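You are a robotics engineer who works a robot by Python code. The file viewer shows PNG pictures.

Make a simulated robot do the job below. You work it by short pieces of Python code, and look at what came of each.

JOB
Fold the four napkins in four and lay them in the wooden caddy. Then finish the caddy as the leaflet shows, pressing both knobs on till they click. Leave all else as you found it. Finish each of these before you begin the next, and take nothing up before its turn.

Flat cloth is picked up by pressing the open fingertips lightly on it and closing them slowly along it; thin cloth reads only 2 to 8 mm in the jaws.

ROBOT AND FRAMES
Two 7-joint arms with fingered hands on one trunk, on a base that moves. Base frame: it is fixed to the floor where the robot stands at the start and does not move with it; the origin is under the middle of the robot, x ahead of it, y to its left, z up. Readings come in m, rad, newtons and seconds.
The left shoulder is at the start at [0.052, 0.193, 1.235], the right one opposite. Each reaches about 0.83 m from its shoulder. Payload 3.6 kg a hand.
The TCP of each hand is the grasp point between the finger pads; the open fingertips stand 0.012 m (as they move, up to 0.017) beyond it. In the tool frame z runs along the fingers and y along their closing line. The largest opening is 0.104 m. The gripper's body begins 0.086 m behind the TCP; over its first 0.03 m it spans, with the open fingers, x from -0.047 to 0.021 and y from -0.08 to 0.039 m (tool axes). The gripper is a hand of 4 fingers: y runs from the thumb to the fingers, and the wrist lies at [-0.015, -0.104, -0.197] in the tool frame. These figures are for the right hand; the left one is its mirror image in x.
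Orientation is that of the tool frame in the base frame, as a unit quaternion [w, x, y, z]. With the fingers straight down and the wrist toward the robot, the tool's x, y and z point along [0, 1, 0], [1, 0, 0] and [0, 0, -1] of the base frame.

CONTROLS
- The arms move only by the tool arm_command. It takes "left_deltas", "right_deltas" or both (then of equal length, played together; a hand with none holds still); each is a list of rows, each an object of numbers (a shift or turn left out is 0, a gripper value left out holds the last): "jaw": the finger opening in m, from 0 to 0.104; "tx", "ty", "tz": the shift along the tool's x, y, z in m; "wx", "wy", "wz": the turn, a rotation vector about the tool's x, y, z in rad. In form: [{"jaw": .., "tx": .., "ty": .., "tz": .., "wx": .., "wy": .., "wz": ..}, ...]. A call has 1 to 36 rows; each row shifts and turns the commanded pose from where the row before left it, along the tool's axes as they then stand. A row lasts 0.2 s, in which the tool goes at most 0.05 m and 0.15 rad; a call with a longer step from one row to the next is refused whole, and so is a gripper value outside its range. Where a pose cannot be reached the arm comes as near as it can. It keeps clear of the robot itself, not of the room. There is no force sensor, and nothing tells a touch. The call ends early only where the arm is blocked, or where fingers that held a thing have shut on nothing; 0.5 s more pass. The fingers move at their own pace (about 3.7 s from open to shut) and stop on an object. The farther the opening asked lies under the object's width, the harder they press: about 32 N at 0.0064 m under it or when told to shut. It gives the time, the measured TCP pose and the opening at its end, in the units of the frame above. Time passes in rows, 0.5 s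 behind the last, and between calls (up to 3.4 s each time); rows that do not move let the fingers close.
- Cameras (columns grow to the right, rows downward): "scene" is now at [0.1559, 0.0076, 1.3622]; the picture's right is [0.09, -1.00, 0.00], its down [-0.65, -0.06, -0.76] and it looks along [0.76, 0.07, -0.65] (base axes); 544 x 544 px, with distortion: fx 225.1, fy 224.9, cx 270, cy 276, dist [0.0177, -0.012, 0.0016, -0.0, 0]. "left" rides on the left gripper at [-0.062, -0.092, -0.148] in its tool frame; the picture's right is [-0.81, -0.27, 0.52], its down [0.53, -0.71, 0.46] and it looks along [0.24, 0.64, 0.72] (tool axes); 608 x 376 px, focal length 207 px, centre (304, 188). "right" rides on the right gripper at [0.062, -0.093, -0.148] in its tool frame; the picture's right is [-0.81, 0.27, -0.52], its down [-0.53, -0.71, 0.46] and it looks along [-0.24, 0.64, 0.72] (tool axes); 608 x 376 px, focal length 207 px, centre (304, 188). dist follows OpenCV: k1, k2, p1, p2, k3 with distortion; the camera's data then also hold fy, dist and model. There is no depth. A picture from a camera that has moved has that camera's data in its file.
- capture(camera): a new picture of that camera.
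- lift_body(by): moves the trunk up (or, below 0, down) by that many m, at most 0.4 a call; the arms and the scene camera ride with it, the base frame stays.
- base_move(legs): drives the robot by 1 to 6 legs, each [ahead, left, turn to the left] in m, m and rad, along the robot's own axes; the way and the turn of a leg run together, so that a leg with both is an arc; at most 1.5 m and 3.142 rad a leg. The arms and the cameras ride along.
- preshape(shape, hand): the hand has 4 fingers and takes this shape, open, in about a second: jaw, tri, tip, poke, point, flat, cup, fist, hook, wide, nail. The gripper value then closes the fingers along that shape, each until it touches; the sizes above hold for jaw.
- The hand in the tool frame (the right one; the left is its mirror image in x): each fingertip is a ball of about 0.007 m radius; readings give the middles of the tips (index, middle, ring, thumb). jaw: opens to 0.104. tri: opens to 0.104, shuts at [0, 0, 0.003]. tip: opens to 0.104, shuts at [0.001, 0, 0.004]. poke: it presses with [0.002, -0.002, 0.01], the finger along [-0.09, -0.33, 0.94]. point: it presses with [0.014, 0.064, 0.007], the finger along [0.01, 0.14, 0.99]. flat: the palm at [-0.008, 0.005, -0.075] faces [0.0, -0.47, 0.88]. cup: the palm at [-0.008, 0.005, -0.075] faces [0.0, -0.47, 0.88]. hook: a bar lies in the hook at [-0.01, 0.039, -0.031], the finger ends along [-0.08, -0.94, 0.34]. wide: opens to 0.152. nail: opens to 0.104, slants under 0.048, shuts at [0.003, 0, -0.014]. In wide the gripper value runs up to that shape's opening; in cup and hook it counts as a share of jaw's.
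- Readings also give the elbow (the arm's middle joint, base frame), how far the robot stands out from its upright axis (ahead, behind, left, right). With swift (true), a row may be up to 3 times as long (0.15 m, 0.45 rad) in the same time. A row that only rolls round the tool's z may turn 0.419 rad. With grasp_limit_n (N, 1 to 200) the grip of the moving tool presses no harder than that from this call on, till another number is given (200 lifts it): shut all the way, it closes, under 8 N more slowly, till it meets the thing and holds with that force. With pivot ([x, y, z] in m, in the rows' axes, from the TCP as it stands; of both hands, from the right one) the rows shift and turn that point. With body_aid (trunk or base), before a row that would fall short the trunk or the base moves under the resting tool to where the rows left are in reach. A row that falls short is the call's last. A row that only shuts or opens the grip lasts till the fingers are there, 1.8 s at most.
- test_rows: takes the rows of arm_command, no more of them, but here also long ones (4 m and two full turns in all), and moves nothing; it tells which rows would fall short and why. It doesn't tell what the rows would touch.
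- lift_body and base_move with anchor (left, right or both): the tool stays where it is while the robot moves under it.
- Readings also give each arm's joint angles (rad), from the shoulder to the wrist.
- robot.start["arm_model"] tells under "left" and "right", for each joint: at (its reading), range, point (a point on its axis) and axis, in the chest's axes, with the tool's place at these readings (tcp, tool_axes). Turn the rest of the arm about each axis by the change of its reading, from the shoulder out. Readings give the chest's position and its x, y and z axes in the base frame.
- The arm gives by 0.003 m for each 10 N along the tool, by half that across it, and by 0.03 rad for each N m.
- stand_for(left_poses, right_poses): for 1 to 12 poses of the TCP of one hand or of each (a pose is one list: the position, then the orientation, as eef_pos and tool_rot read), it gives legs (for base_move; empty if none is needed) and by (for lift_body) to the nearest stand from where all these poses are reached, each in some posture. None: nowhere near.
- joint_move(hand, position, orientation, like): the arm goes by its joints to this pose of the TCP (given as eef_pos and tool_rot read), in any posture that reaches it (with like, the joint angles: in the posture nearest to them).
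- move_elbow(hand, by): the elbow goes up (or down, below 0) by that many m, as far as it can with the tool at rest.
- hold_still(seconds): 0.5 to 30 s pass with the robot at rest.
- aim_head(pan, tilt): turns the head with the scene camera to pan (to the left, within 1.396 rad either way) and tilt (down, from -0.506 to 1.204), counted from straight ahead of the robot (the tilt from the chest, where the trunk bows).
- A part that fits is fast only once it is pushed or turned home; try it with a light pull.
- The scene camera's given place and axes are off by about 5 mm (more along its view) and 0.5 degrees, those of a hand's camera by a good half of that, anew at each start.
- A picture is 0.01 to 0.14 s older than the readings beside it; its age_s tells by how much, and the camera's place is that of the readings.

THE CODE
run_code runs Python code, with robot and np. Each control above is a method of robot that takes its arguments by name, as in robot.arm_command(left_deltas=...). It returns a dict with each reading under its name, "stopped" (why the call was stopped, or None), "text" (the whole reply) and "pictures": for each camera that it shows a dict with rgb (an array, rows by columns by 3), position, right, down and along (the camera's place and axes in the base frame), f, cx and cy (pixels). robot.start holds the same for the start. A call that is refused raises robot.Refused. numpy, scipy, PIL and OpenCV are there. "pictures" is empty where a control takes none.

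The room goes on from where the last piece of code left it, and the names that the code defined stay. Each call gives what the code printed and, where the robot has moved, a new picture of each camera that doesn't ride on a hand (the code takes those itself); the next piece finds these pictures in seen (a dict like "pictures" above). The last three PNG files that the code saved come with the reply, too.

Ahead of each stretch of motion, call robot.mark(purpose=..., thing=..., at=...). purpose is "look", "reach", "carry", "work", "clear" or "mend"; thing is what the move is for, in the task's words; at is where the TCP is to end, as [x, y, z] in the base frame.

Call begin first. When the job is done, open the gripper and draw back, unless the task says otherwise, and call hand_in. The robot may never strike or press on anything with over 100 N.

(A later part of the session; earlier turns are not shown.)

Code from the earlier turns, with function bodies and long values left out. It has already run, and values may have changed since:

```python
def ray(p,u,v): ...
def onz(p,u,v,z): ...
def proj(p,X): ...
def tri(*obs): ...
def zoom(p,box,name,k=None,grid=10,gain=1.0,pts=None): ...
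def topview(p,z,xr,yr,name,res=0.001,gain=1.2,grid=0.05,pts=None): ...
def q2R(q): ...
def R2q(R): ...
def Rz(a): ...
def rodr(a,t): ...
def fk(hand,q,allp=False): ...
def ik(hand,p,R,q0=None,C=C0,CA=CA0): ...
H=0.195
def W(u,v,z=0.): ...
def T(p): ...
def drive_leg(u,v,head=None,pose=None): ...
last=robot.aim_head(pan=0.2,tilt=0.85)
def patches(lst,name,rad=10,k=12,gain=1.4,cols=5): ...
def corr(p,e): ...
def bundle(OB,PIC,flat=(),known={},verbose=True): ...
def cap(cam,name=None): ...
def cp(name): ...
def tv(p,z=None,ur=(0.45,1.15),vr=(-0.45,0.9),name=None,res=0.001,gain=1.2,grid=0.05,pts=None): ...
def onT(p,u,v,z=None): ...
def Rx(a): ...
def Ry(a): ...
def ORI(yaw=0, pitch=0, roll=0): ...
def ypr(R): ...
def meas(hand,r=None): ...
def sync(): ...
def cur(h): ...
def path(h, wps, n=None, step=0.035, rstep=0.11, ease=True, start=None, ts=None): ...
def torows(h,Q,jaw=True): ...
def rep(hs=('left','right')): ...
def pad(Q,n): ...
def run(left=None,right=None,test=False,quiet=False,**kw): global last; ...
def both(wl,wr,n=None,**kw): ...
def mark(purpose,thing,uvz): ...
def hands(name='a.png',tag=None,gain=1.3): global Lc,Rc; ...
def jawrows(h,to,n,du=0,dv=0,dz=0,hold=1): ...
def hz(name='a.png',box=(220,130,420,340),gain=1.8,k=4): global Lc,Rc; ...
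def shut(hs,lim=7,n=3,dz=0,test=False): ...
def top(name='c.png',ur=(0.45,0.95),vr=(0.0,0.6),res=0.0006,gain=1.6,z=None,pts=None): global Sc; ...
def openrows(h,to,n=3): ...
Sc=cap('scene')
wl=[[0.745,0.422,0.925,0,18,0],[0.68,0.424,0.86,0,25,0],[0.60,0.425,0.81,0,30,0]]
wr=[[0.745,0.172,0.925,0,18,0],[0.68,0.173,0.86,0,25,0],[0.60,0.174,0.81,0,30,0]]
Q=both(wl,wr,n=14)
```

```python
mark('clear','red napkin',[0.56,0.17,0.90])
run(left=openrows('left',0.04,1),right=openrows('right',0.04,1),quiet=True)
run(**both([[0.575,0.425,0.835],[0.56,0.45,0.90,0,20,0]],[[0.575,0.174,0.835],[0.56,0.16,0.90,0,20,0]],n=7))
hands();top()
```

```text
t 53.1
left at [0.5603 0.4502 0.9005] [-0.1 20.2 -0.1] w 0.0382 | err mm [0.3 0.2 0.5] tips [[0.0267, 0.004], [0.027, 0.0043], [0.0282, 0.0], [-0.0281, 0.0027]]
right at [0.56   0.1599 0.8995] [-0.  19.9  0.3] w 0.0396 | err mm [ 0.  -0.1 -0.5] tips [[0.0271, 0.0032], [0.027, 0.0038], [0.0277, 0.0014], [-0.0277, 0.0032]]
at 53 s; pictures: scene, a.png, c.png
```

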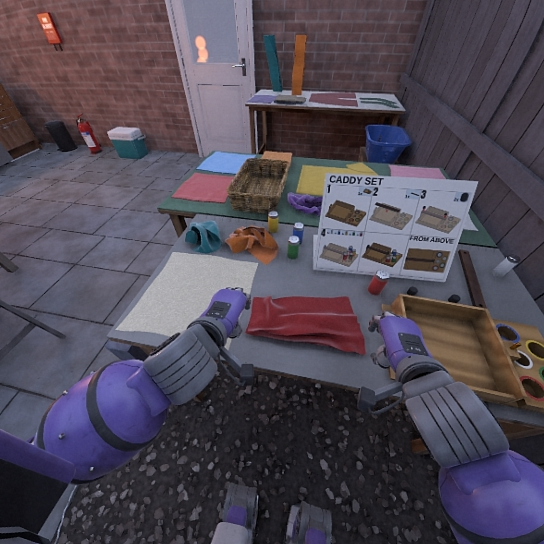

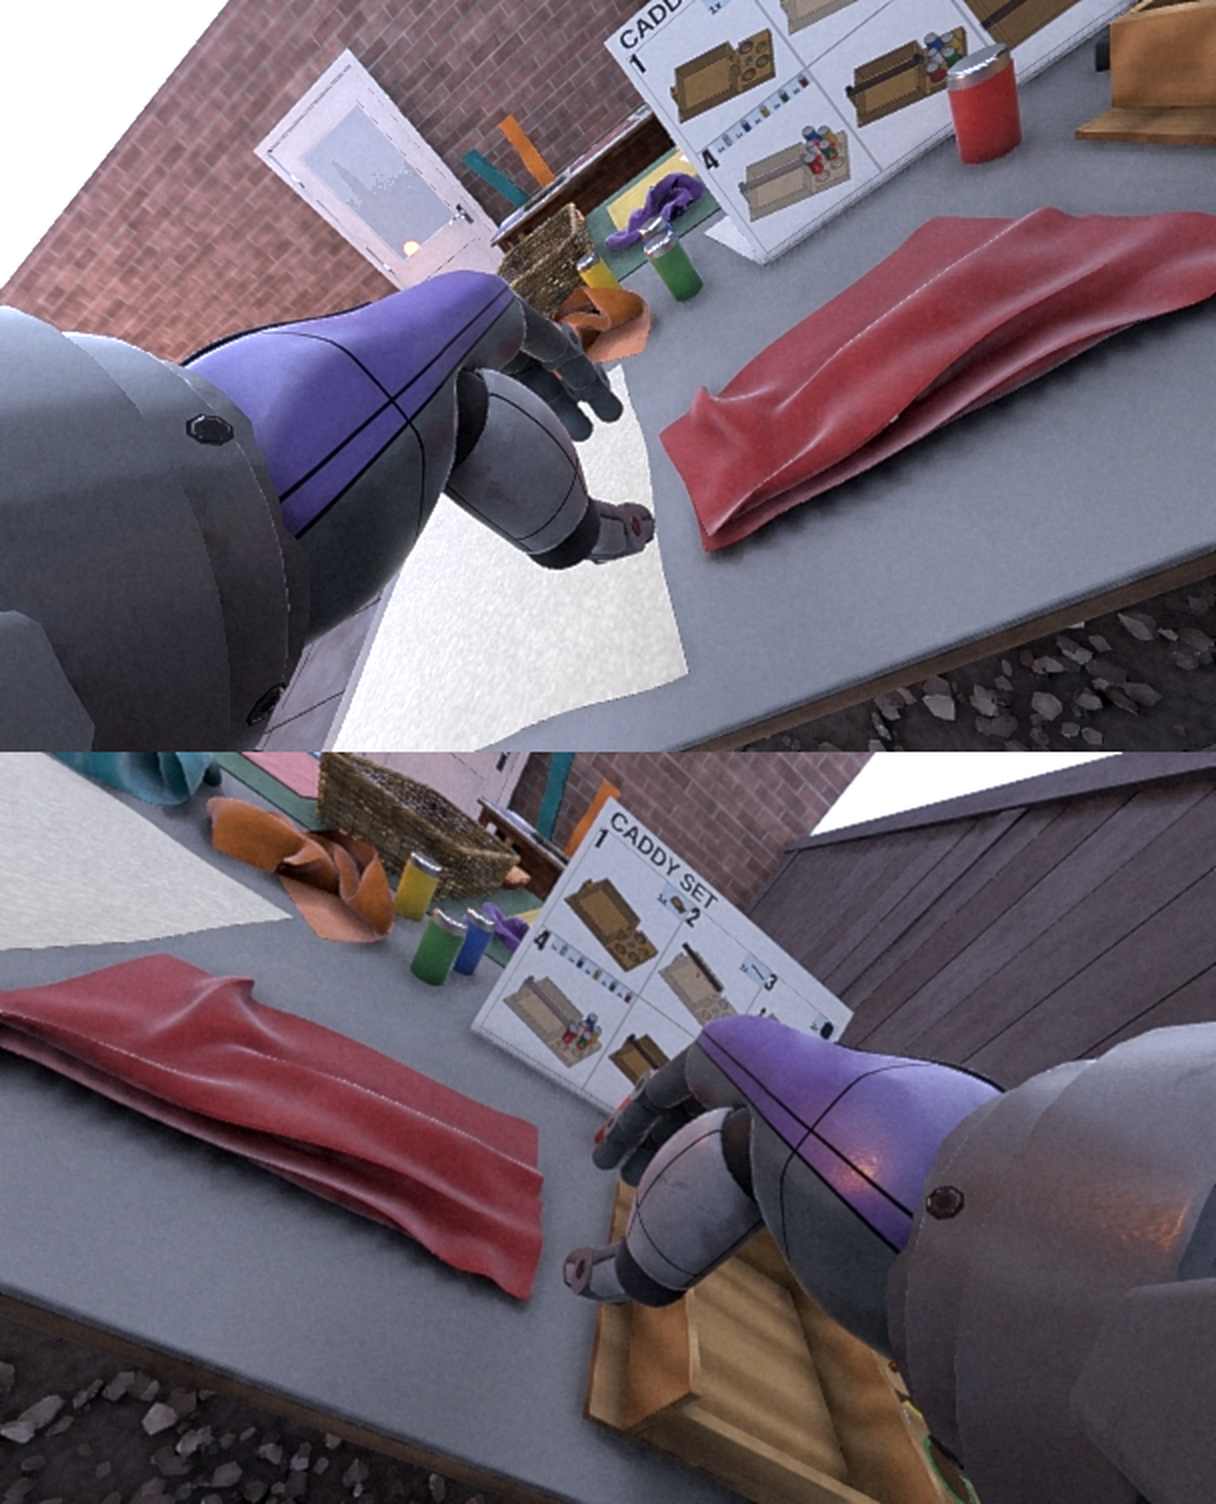

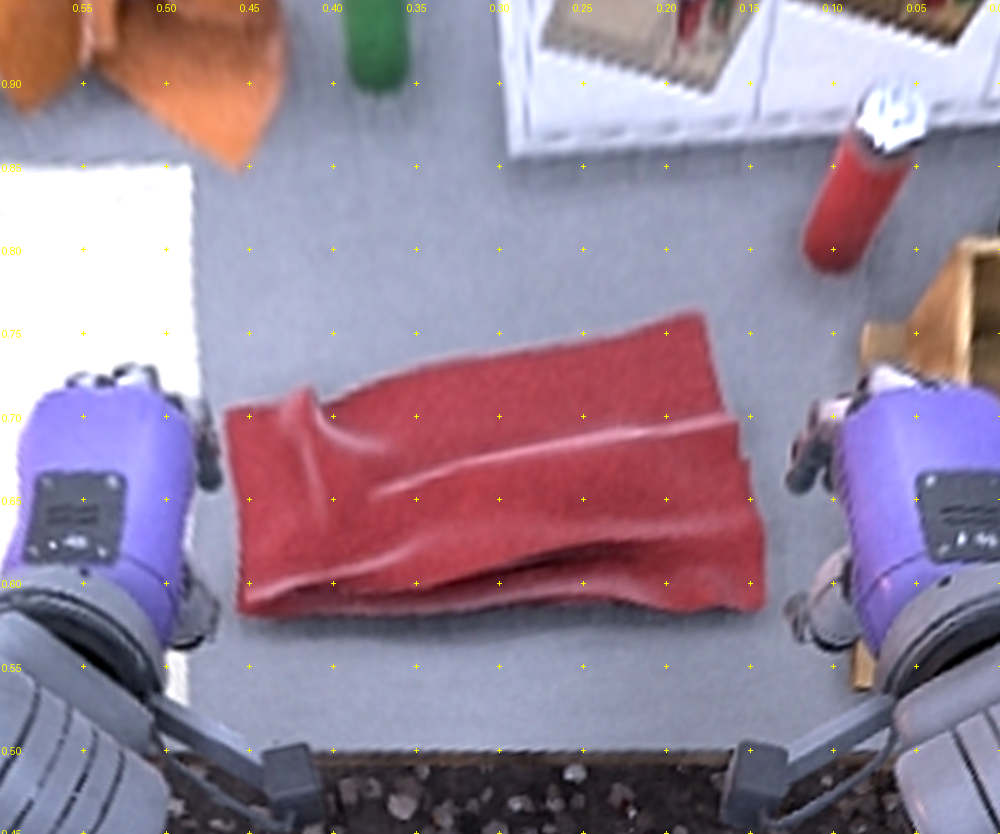

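```python
zoom(Rc,(190,150,300,290),'a.png',grid=0,gain=2.2)
zoom(Lc,(310,160,440,290),'b.png',grid=0,gain=2.0)
zoom(Lc,(450,80,608,180),'c.png',grid=0,gain=2.0)
```

```text
at 53 s; pictures: a.png, b.png, c.png
```

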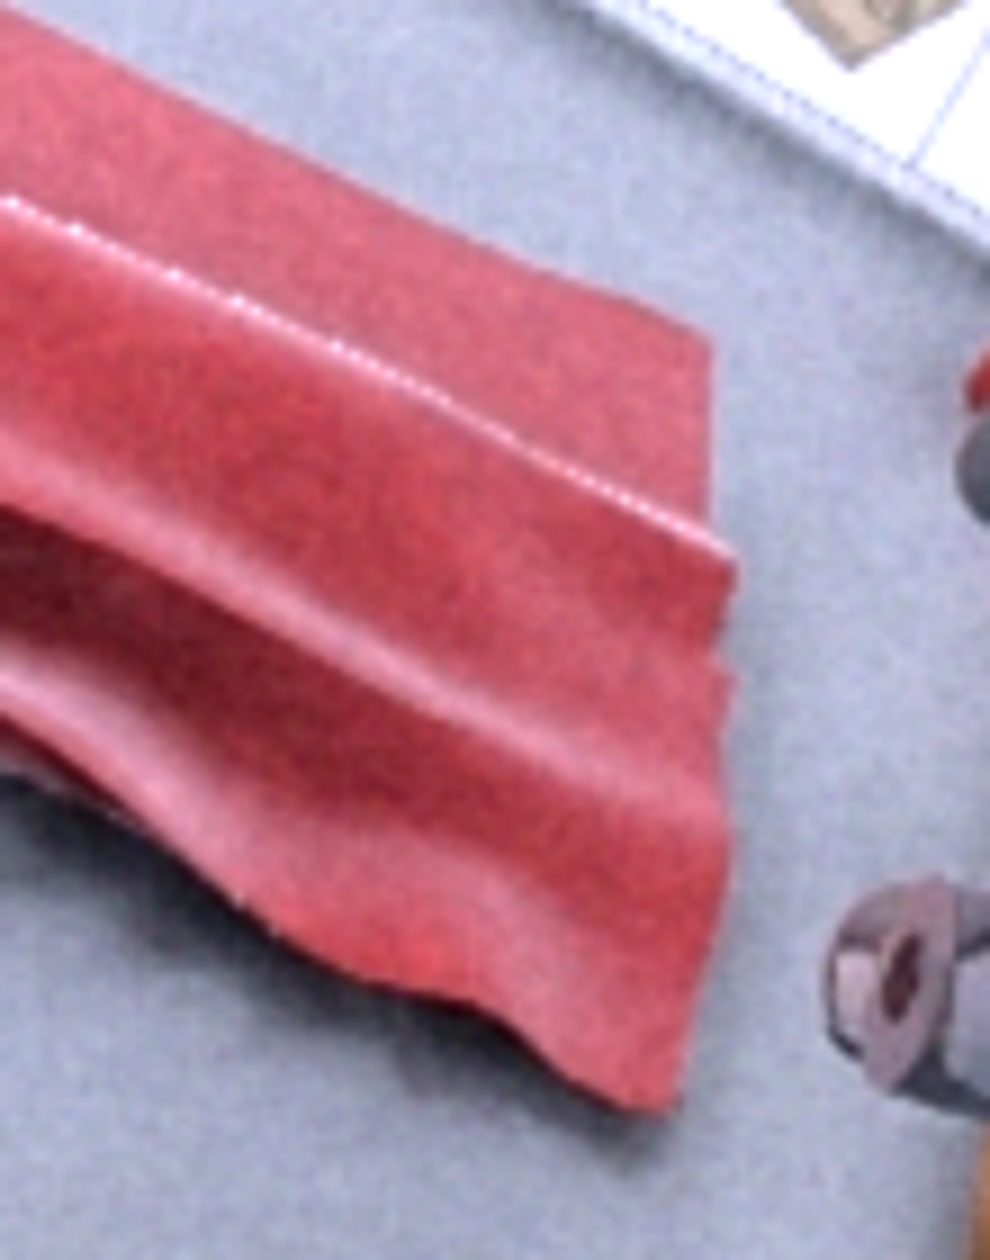

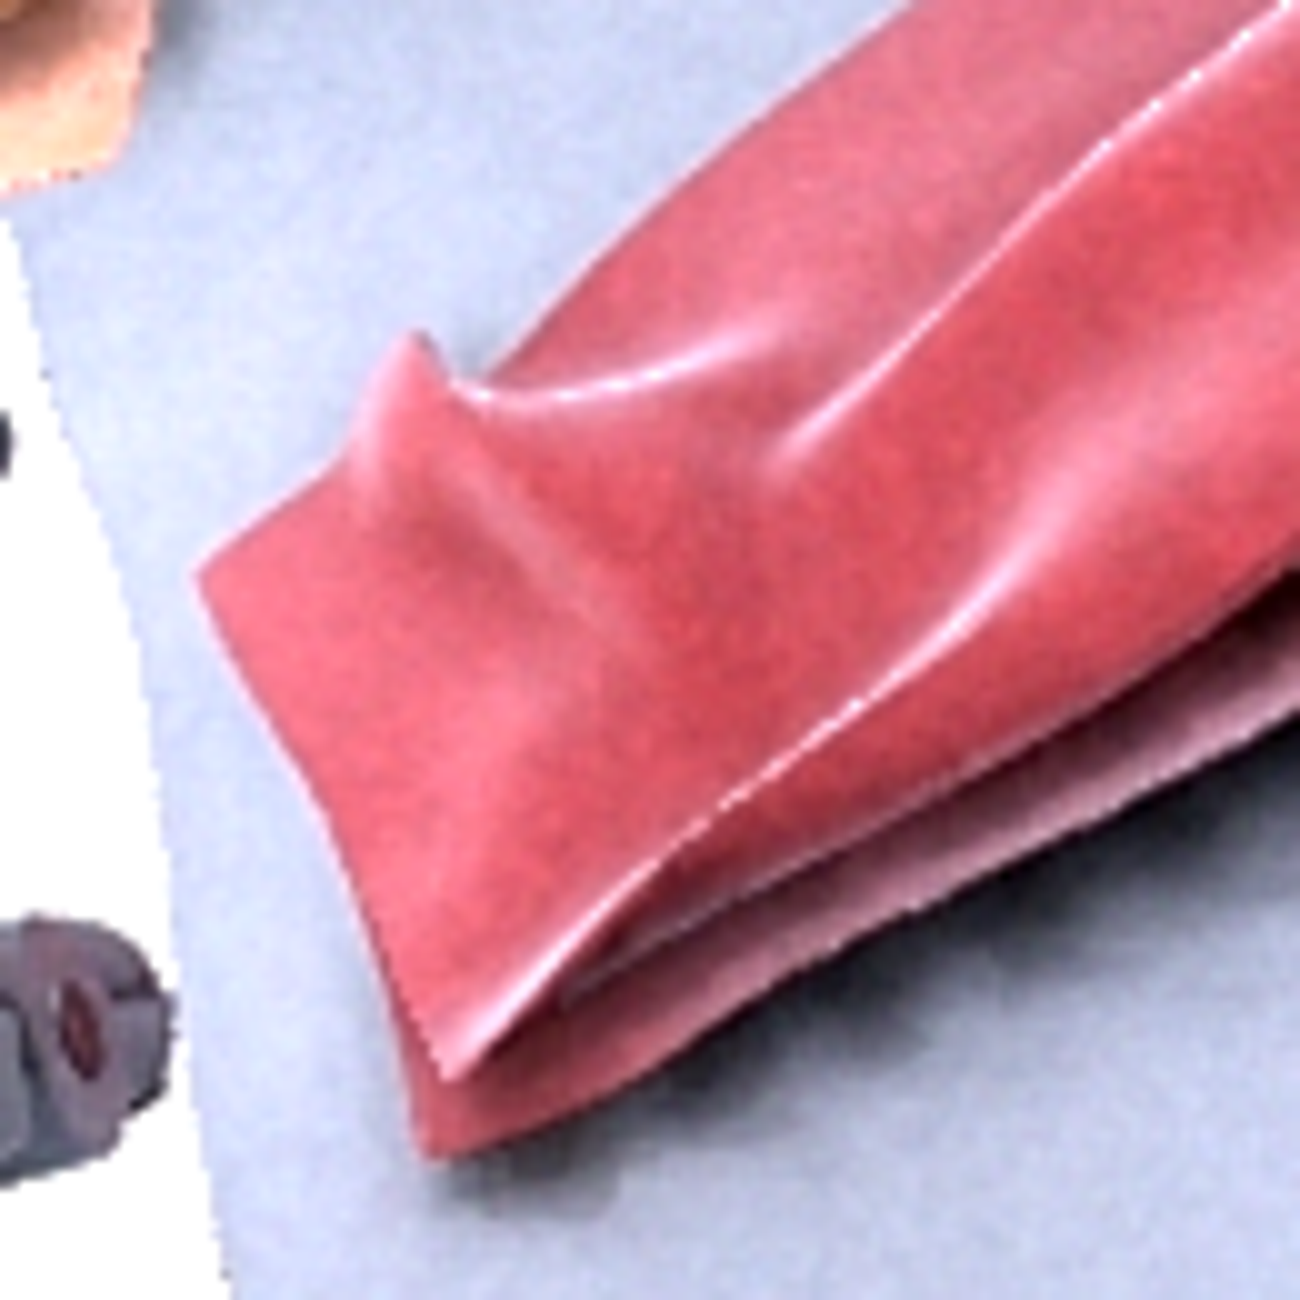

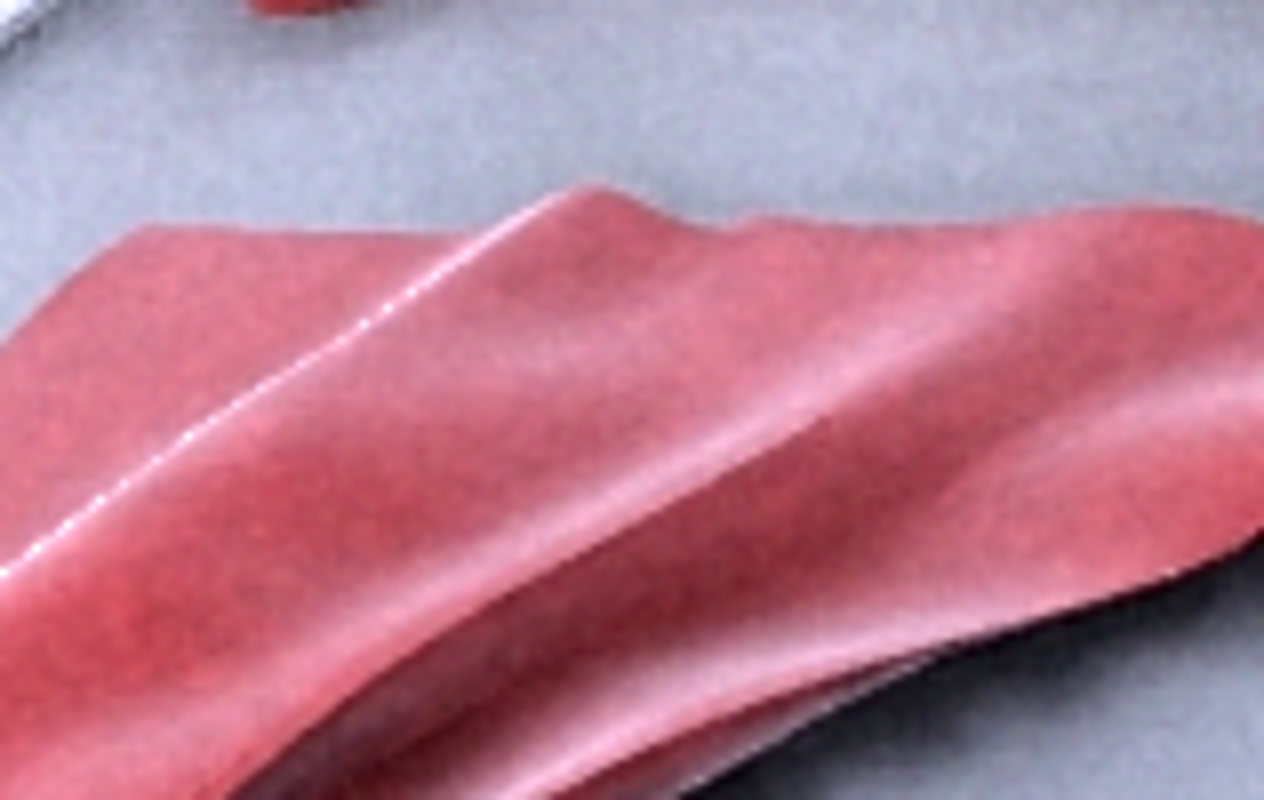

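```python
def stance():
    x,y,th=last['robot x, y, heading'];t=T([x,y,0]);return np.array([t[0],t[1],np.degrees(th-H)])
def vtest(stc,left=None,right=None,show=True):
    s=stance();out={}
    for h,Q in(('left',left),('right',right)):
        if Q is None: continue
        Q=np.array(Q,float).copy();a=np.radians(s[2]-stc[2])
        for q in Q:
            d=Rz(a)@np.array([q[0]-stc[0],q[1]-stc[1],0]);q[0],q[1]=s[0]+d[0],s[1]+d[1];q[3]+=s[2]-stc[2]
        rows,_=torows(h,Q)
        for r_ in rows: r_.pop('jaw',None)
        out[h+'_deltas']=rows
    t=robot.test_rows(**out)['text']
    t='\n'.join(l for l in t.split('\n') if 'fingertips at' not in l)
    if show: print(t)
    return t
print(stance())
def seq(vc,v0):
    L=[[0.56,vc+.14,.86,-20,35,0,0],[0.485,vc+.14,.785,-15,45,0,0],[0.62,vc+.14,.95,-20,45,0,0],[0.70,vc+.14,1.10,-30,50,0,0],[0.77,v0,1.10,-55,50,0,0],[0.77,v0-.165,.955,-55,45,0,0],[0.77,v0,.81,-55,30,0,0]]
    R=[[0.56,vc-.14,.86,30,35,0,0],[0.485,vc-.14,.785,35,45,0,0],[0.60,vc-.14,.95,30,45,0,0],[0.60,vc-.12,1.10,20,50,0,0],[0.49,v0,1.10,0,50,0,0],[0.49,v0-.165,.955,-10,40,0,0],[0.49,v0,.81,-15,30,0,0]]
    return dict(left=L,right=R)
for ub in (0.03,0.08):
  for v0 in (0.15,0.25,0.32):
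    print('---',ub,v0);vtest([ub,0.31,0],**seq(0.31,v0))
```

```text
[ 0.1630773   0.30029232 -0.2864789 ]
--- 0.03 0.15
left hand would fall short: row 5, 6, 7 (row 5: the arm is stretched; short by 0.006 m and 0.0 rad; the last pose is in reach with the trunk moved by -0.3 m; with body_aid the robot looks for a place from which the rows are in reach)
right hand would fall short: row 5, 6 (row 5: joint 4 at its end (1 is at the shoulder); short by 0.035 m and 0.105 rad; another posture of the arm reaches the last pose; with body_aid the robot looks for a place from which the rows are in reach)
--- 0.03 0.25
left hand would fall short: row 6, 7 (row 6: the arm is stretched; short by 0.15 m and 0.052 rad; the last pose is in reach with the trunk moved by -0.25 m; with body_aid the robot looks for a place from which the rows are in reach)
right hand would fall short: row 5, 6 (row 5: joint 4 at its end (1 is at the shoulder); short by 0.01 m and 0.017 rad; another posture of the arm reaches the last pose; with body_aid the robot looks for a place from which the rows are in reach)
--- 0.03 0.32
left hand would fall short: row 6, 7 (row 6: the arm is stretched; short by 0.106 m and 0.035 rad; the last pose is in reach with the trunk moved by -0.1 m; with body_aid the robot looks for a place from which the rows are in reach)
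--- 0.08 0.15
left hand would fall short: row 6, 7 (row 6: joint 2 at its end (1 is at the shoulder); short by 0.111 m and 0.052 rad; the last pose is in reach with the trunk moved by -0.2 m; with body_aid the robot looks for a place from which the rows are in reach)
right hand would fall short: row 5, 6 (row 5: joint 4 at its end (1 is at the shoulder); short by 0.081 m and 0.227 rad; another posture of the arm reaches the last pose; with body_aid the robot looks for a place from which the rows are in reach)
--- 0.08 0.25
left hand would fall short: row 6, 7 (row 6: the arm is stretched; short by 0.03 m and 0.017 rad; the last pose is in reach with the trunk moved by -0.15 m; with body_aid the robot looks for a place from which the rows are in reach)
right hand would fall short: row 5, 6 (row 5: joint 4 at its end (1 is at the shoulder); short by 0.085 m and 0.227 rad; another posture of the arm reaches the last pose; with body_aid the robot looks for a place from which the rows are in reach)
--- 0.08 0.32
left hand would fall short: row 7 (row 7: the arm is stretched; short by 0.089 m and 0.105 rad; the last pose is in reach with the trunk moved by -0.1 m; with body_aid the robot looks for a place from which the rows are in reach)
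right hand would fall short: row 5, 6 (row 5: joint 4 at its end (1 is at the shoulder); short by 0.107 m and 0.227 rad; another posture of the arm reaches the last pose; with body_aid the robot looks for a place from which the rows are in reach)
at 53 s; pictures: scene
```

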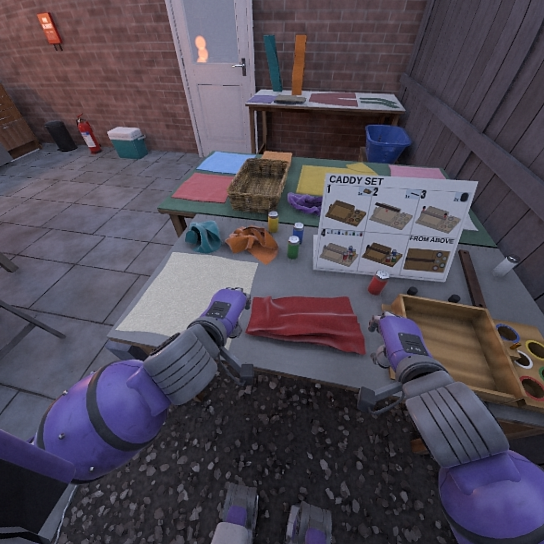

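```python
def triT(*obs):
    X,e=tri(*obs);return T(X).round(4),e
print('pleat',triT((Lc,351.2,192.8),(Rc,126,114)),'ridge end',triT((Lc,524.5,103.5),(Rc,271.5,211.5)),'corner',triT((Lc,329,217),(Rc,85,100.5)))
mark('mend','red napkin',[0.72,0.205,0.80])
Q=both([[0.65,0.43,0.87,-45,8,0,0.04],[0.688,0.412,0.825,-80,0,0,0.04]],[[0.68,0.195,0.86,8,6,0,0.05],[0.72,0.207,0.825,12,0.6,0,0.05]])
run(**Q,test=True);run(**Q);hz(box=(220,130,440,340))
```

```text
pleat (array([0.705 , 0.4113, 0.7992]), [0.0009, 0.0009]) ridge end (array([0.6881, 0.1618, 0.7918]), [0.001, 0.001]) corner (array([0.7079, 0.4677, 0.7786]), [0.0005, 0.0005])
every row is in reach
left fingertips at the last pose, as now bent (base frame): [[0.6, 0.51, 0.821], [0.616, 0.516, 0.821], [0.632, 0.521, 0.825], [0.586, 0.563, 0.822]]
right fingertips at the last pose, as now bent (base frame): [[0.689, 0.359, 0.821], [0.696, 0.343, 0.82], [0.704, 0.328, 0.823], [0.641, 0.331, 0.821]]
t 56.9
left at [0.6889 0.4113 0.8249] [-80.    0.1  -0.1] w 0.0382 | err mm [ 0.9 -0.7 -0.1] tips [[0.0267, 0.004], [0.027, 0.0043], [0.0282, 0.0], [-0.0281, 0.0027]]
right at [0.7209 0.207  0.8242] [11.7  0.7  0.2] w 0.049 | err mm [ 0.9  0.  -0.8] tips [[0.0314, 0.0035], [0.0304, 0.0042], [0.0317, 0.0013], [-0.0331, 0.0035]]
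at 57 s; pictures: scene, a.png
```

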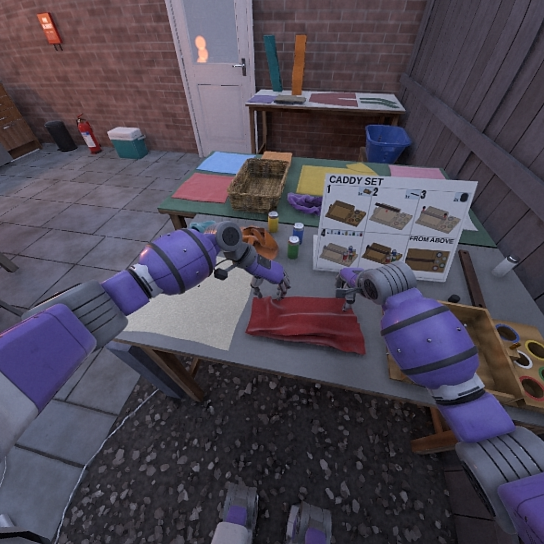

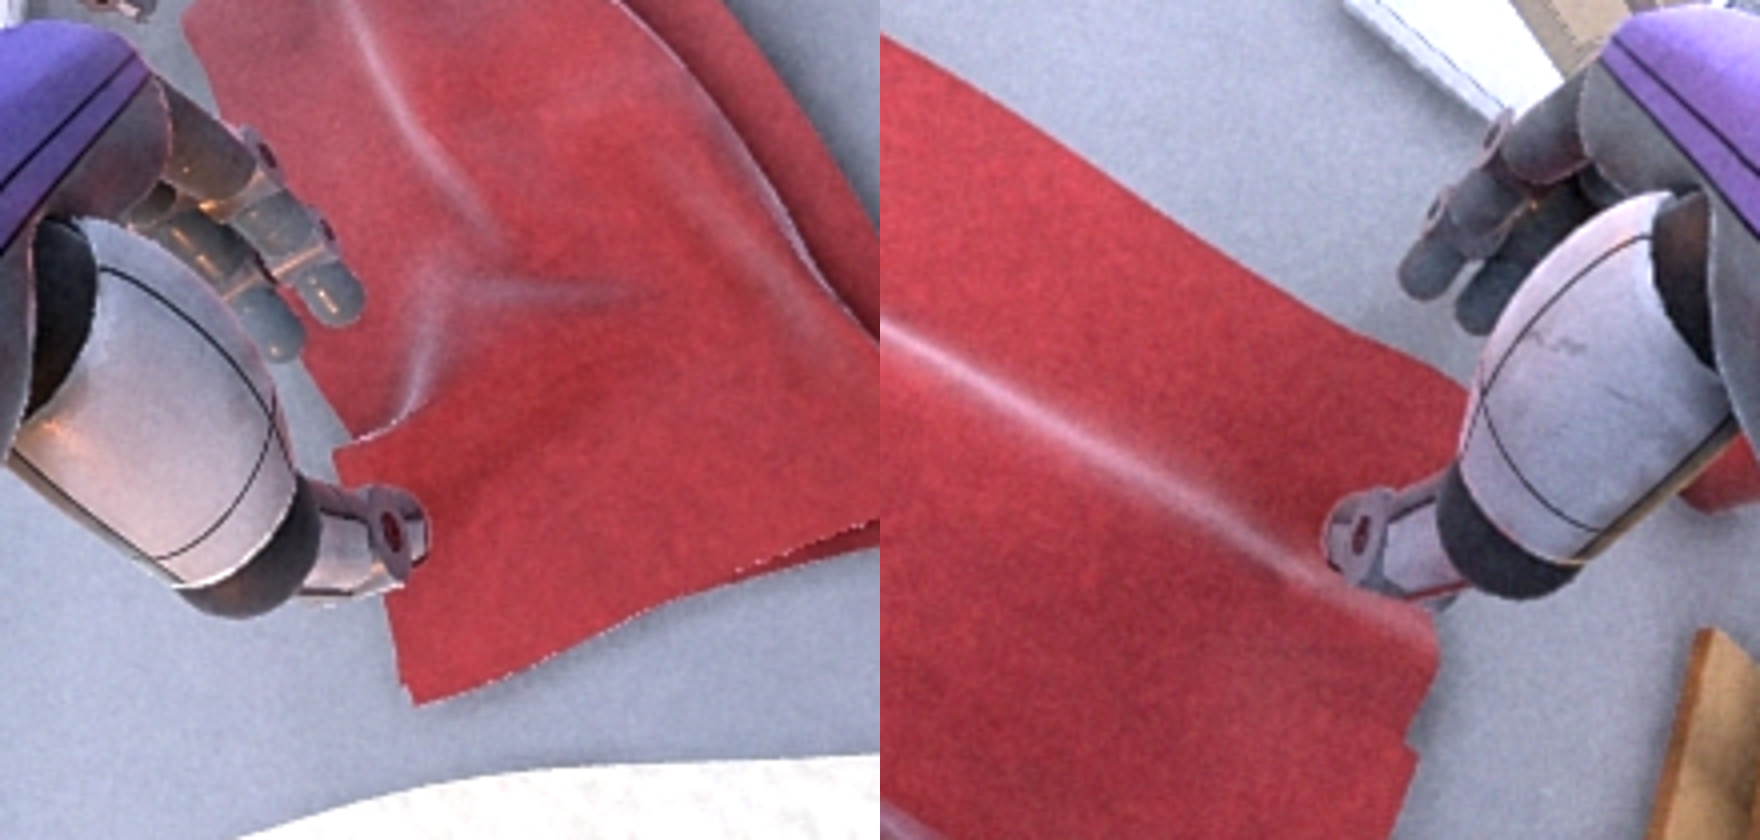

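```python
run(**both([[0.692,0.412,0.794]],[[0.711,0.205,0.7903]],n=4),quiet=True)
shut(('left','right'),7,n=4)
hz(box=(220,130,440,340))
```

```text
t 61.2
left at [0.6918 0.412  0.7946] [-79.9   0.1  -0. ] w 0.0 | err mm [-0.2 -0.   0.6] tips [[0.0044, 0.0051], [0.0048, 0.0054], [-0.0012, -0.0001], [-0.01, 0.0043]]
right at [0.7114 0.2057 0.7923] [12.2  0.8  0.2] w 0.0 | err mm [0.4 0.7 2. ] tips [[-0.001, 0.0022], [-0.0008, 0.003], [0.0006, 0.0001], [-0.0091, 0.0028]]
at 61 s; pictures: scene, a.png
```

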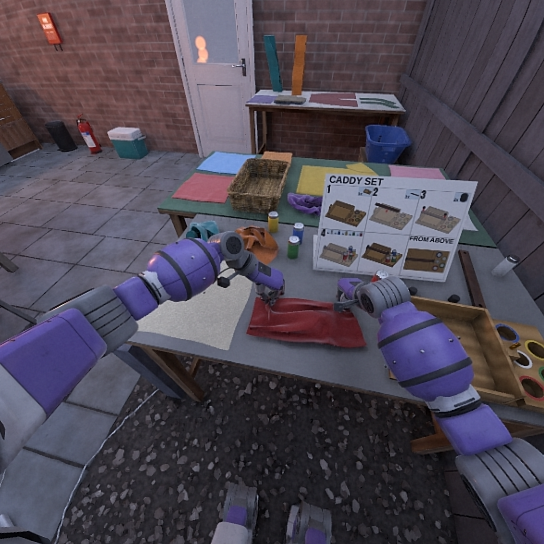

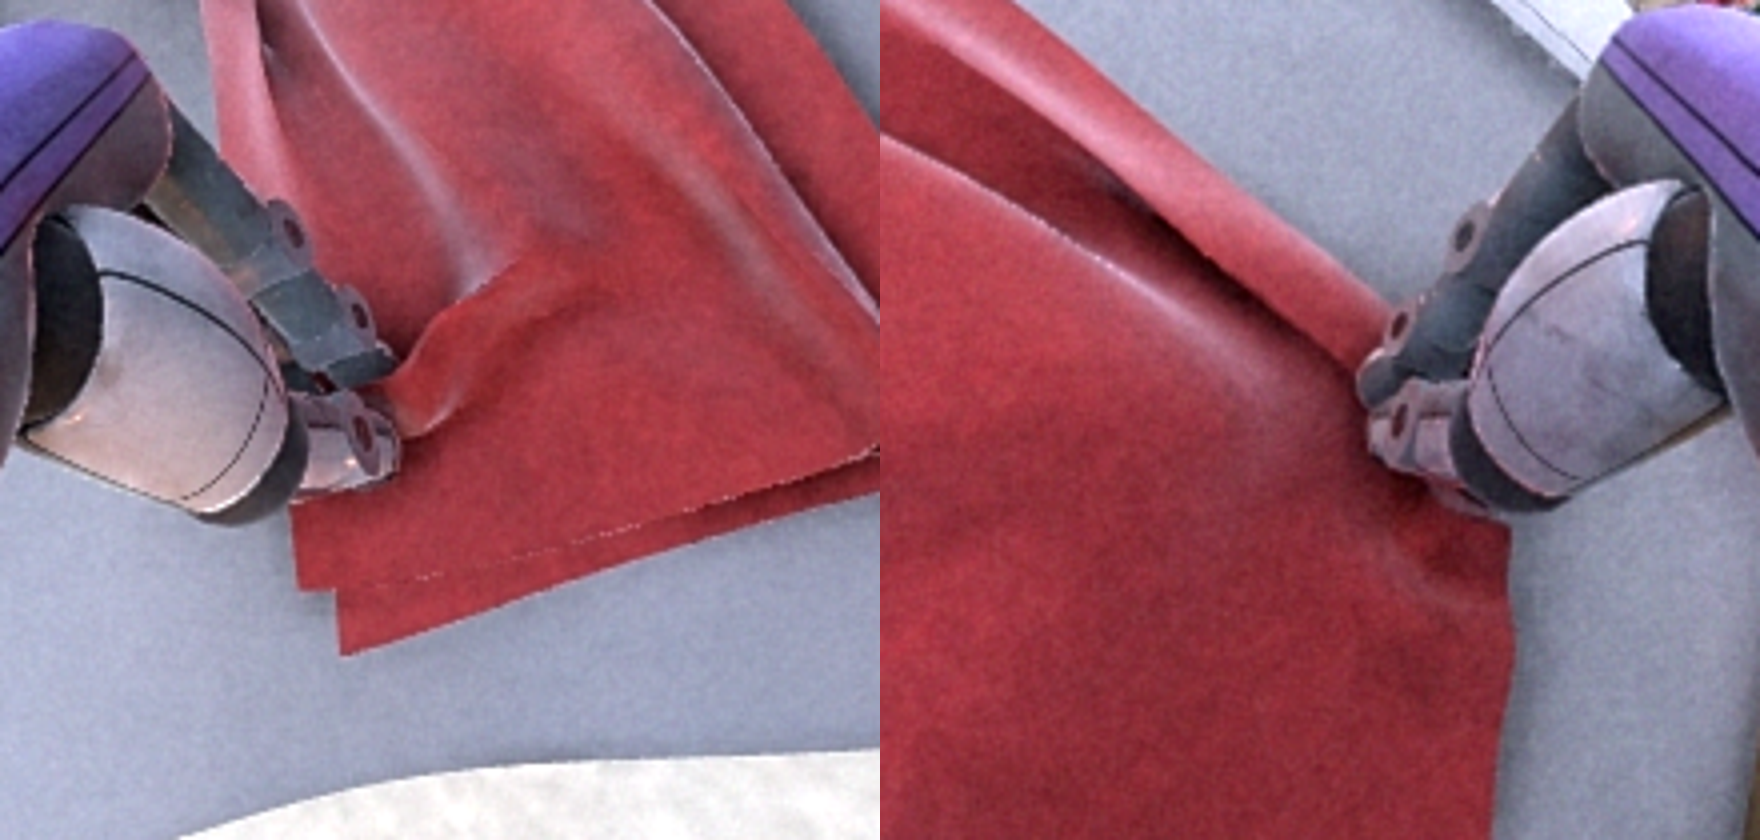

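```python
Q=both([[0.692,0.414,0.82],[0.68,0.42,0.90,-50,15,0]],[[0.711,0.207,0.82],[0.68,0.215,0.88,15,15,0]])
run(**Q);hands()
```

```text
t 63.3
left at [0.6806 0.4201 0.9003] [-49.9  15.   -0.3] w 0.0 | err mm [0.6 0.1 0.3] tips [[0.0044, 0.0051], [0.0051, 0.0035], [-0.0012, -0.0001], [-0.01, 0.0043]]
right at [0.6799 0.2151 0.8794] [15.2 15.  -0.2] w 0.0 | err mm [-0.1  0.1 -0.6] tips [[0.0001, 0.0025], [0.0022, 0.003], [0.004, -0.0004], [-0.008, 0.0019]]
at 64 s; pictures: scene, a.png
```

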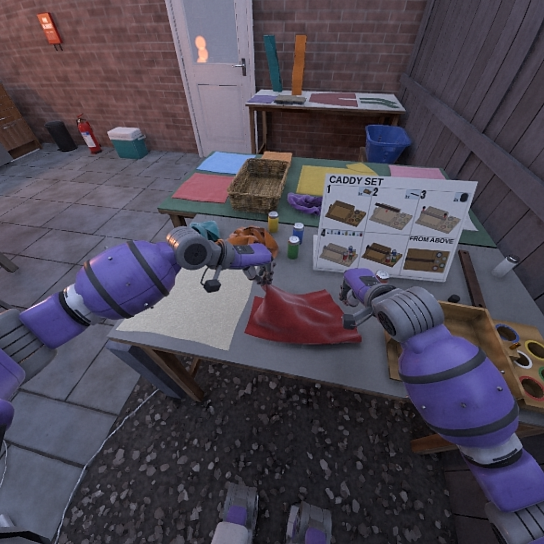

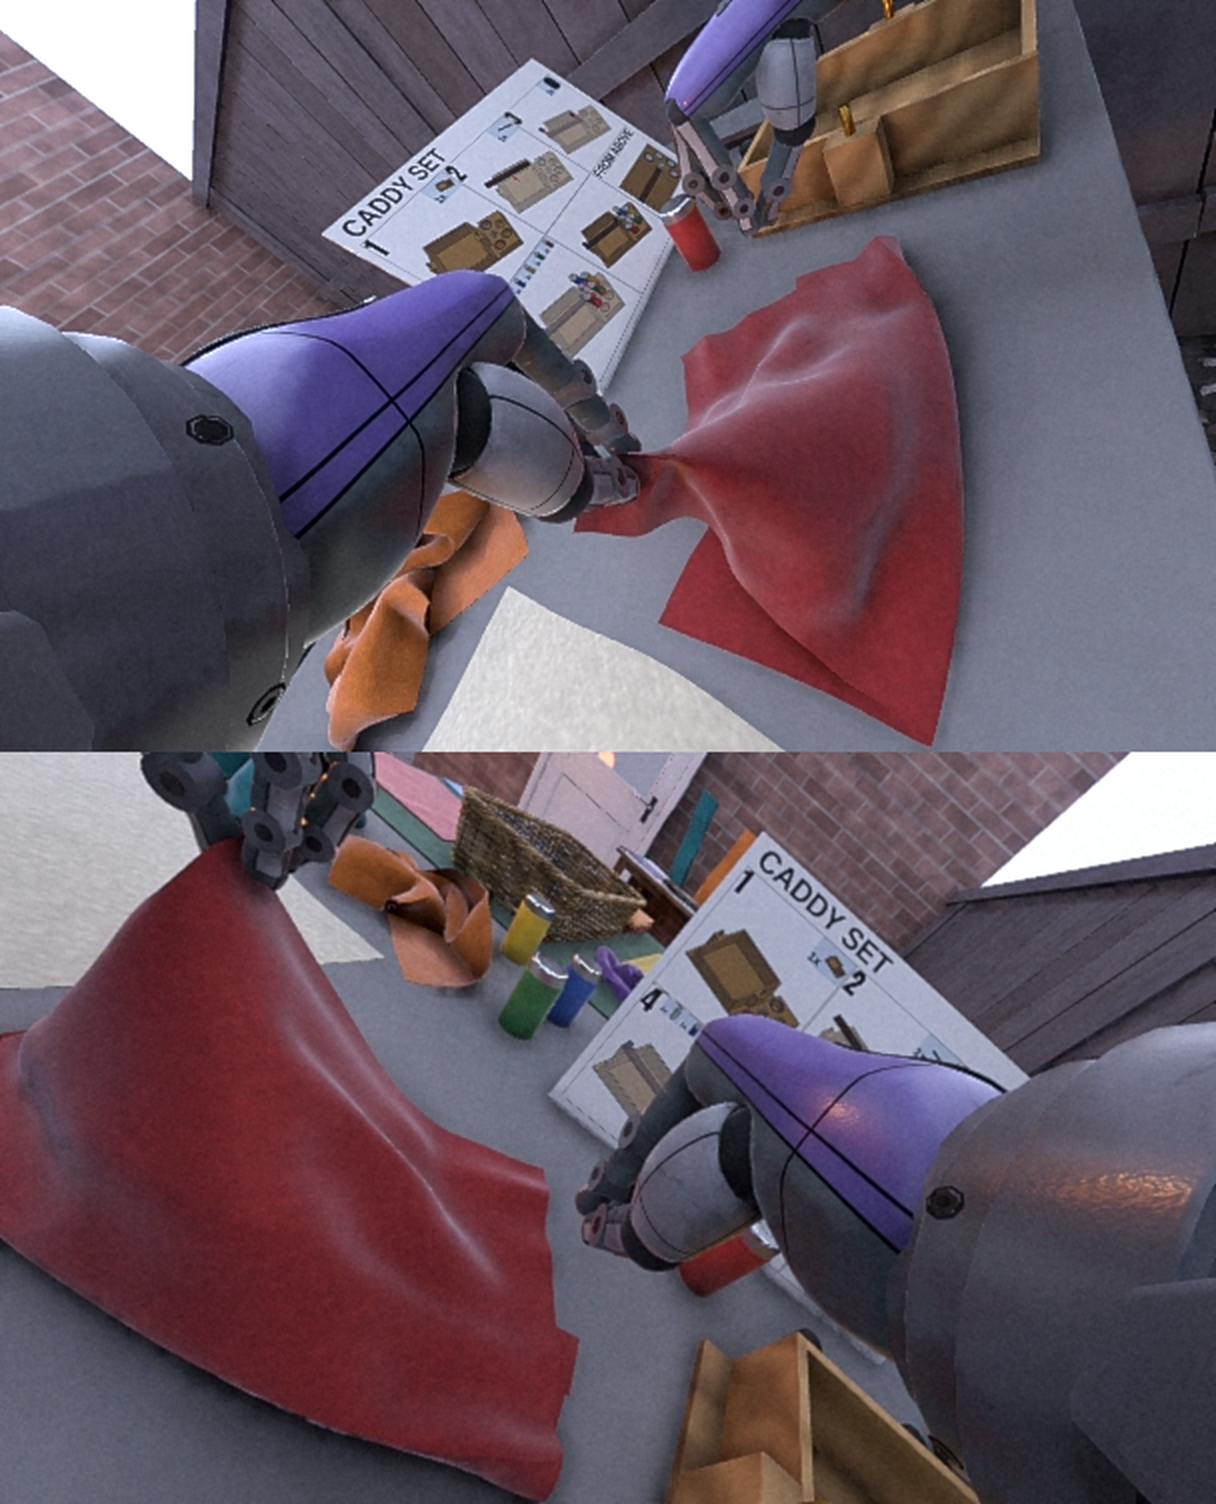

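```python
print('corner',triT((Lc,341,178.5),(Rc,272,208)),'bottom corner',triT((Lc,398.5,138),(Rc,289,292)))
top();tv(Rc,ur=(0.55,0.85),vr=(0.1,0.45),res=0.0004,name='b.png',gain=2)
```

```text
corner (array([0.78  , 0.2501, 0.78  ]), [0.0011, 0.0011]) bottom corner (array([0.689 , 0.1672, 0.7824]), [0.0001, 0.0001])
at 65 s; pictures: c.png, b.png
```

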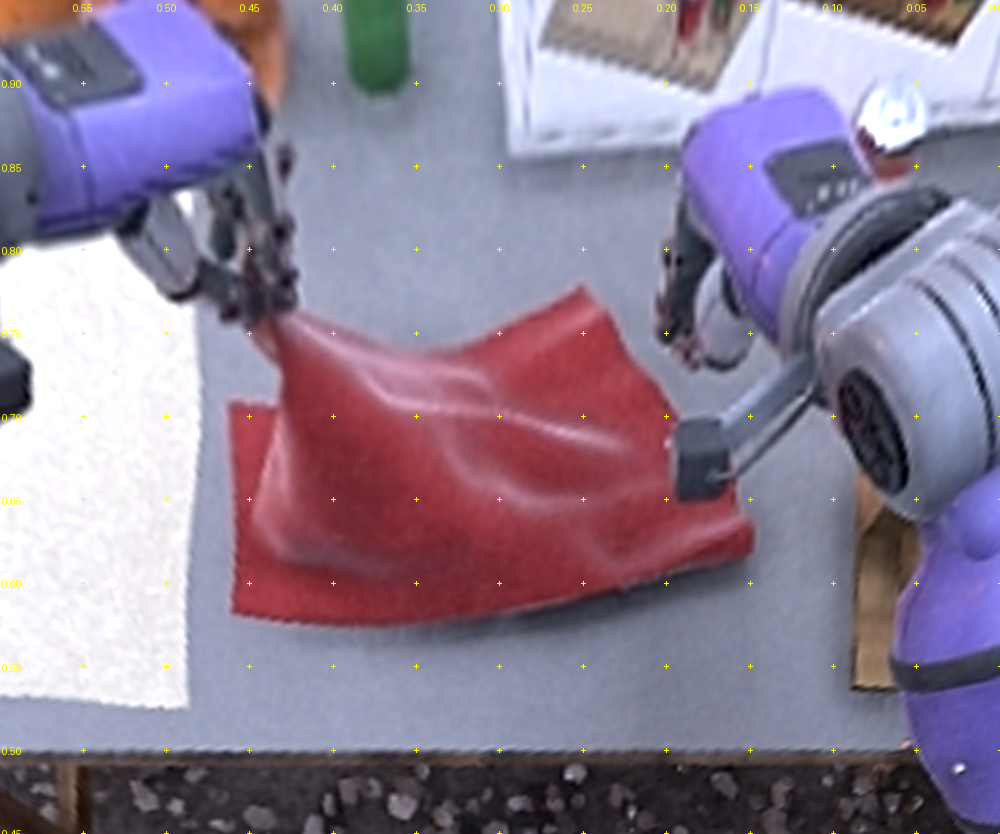

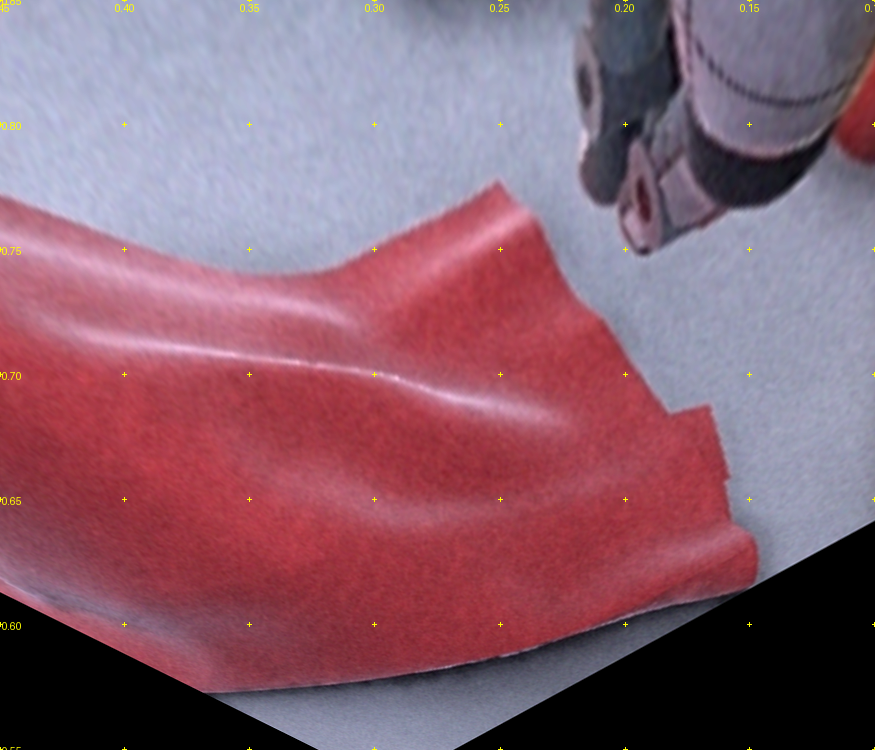

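```python
def gaps(h):
    t=np.array(last[h+'_fingertips']);return (t[:3,1]-t[3,1]).round(4)
run(right=path('right',[[0.715,0.245,0.835,27,3,0,0.062],[0.725,0.256,0.805,27,0.6,0,0.062],[None,None,0.790]],n=12))
shut(('right',),7,n=4);print(gaps('right'))
hz(box=(220,130,440,340))
```

```text
t 67.5
right at [0.7259 0.2565 0.7923] [26.9  0.9  0. ] w 0.0619 | err mm [0.9 0.5 2.3] tips [[0.0368, 0.0044], [0.0376, 0.0037], [0.0382, -0.0006], [-0.0401, 0.0031]]
t 71.3
right at [0.7262 0.2568 0.7933] [27.   0.8 -0. ] w 0.0 | err mm [1.2 0.8 3.3] tips [[0.0007, 0.0036], [0.0008, 0.0037], [-0.0011, 0.0007], [-0.0125, 0.0035]]
[0.0132 0.0133 0.0114]
at 72 s; pictures: scene, a.png
```

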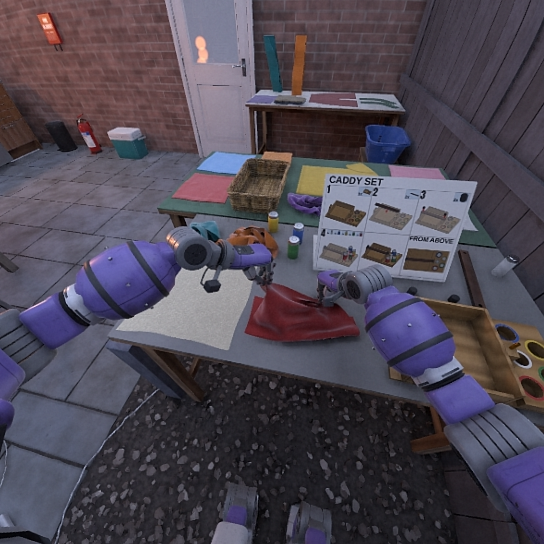

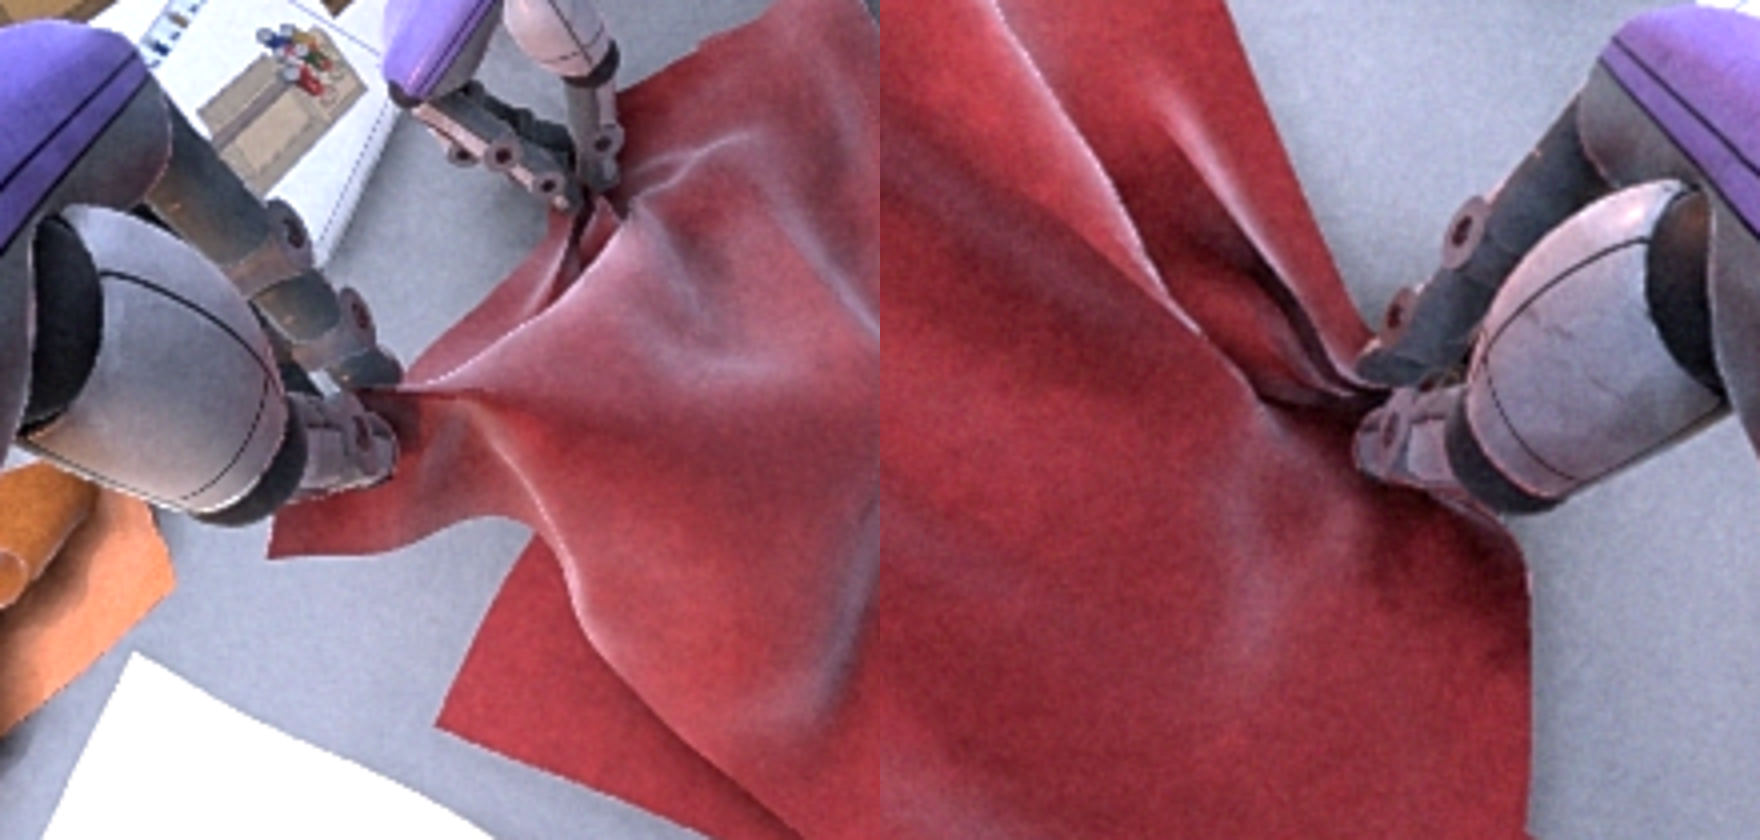

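```python
Q=both([[0.68,0.415,0.92,-45,18,0],[0.66,0.405,1.115,-40,35,0]],[[0.70,0.22,0.87,28,12,0],[0.66,0.205,1.075,35,35,0]])
run(**Q,test=True);run(**Q);print(gaps('left'),gaps('right'));hands()
```

```text
every row is in reach
left fingertips at the last pose, as now bent (base frame): [[0.572, 0.516, 1.113], [0.581, 0.532, 1.114], [0.583, 0.55, 1.114], [0.565, 0.529, 1.106]]
right fingertips at the last pose, as now bent (base frame): [[0.605, 0.336, 1.072], [0.618, 0.323, 1.071], [0.628, 0.309, 1.073], [0.602, 0.323, 1.064]]
t 79.2
left at [0.6606 0.405  1.1148] [-40.   35.1  -0.2] w 0.0 | err mm [ 0.6 -0.  -0.2] tips [[0.0044, 0.0051], [0.0053, 0.0041], [-0.0012, -0.0001], [-0.0105, 0.0041]]
right at [0.6596 0.2049 1.0749] [34.8 35.1  0.1] w 0.0 | err mm [-0.4 -0.1 -0.1] tips [[0.0007, 0.0036], [0.0008, 0.0037], [-0.0011, 0.0007], [-0.0125, 0.0035]]
[0.0149 0.0158 0.0093] [0.0132 0.0133 0.0114]
at 80 s; pictures: scene, a.png
```

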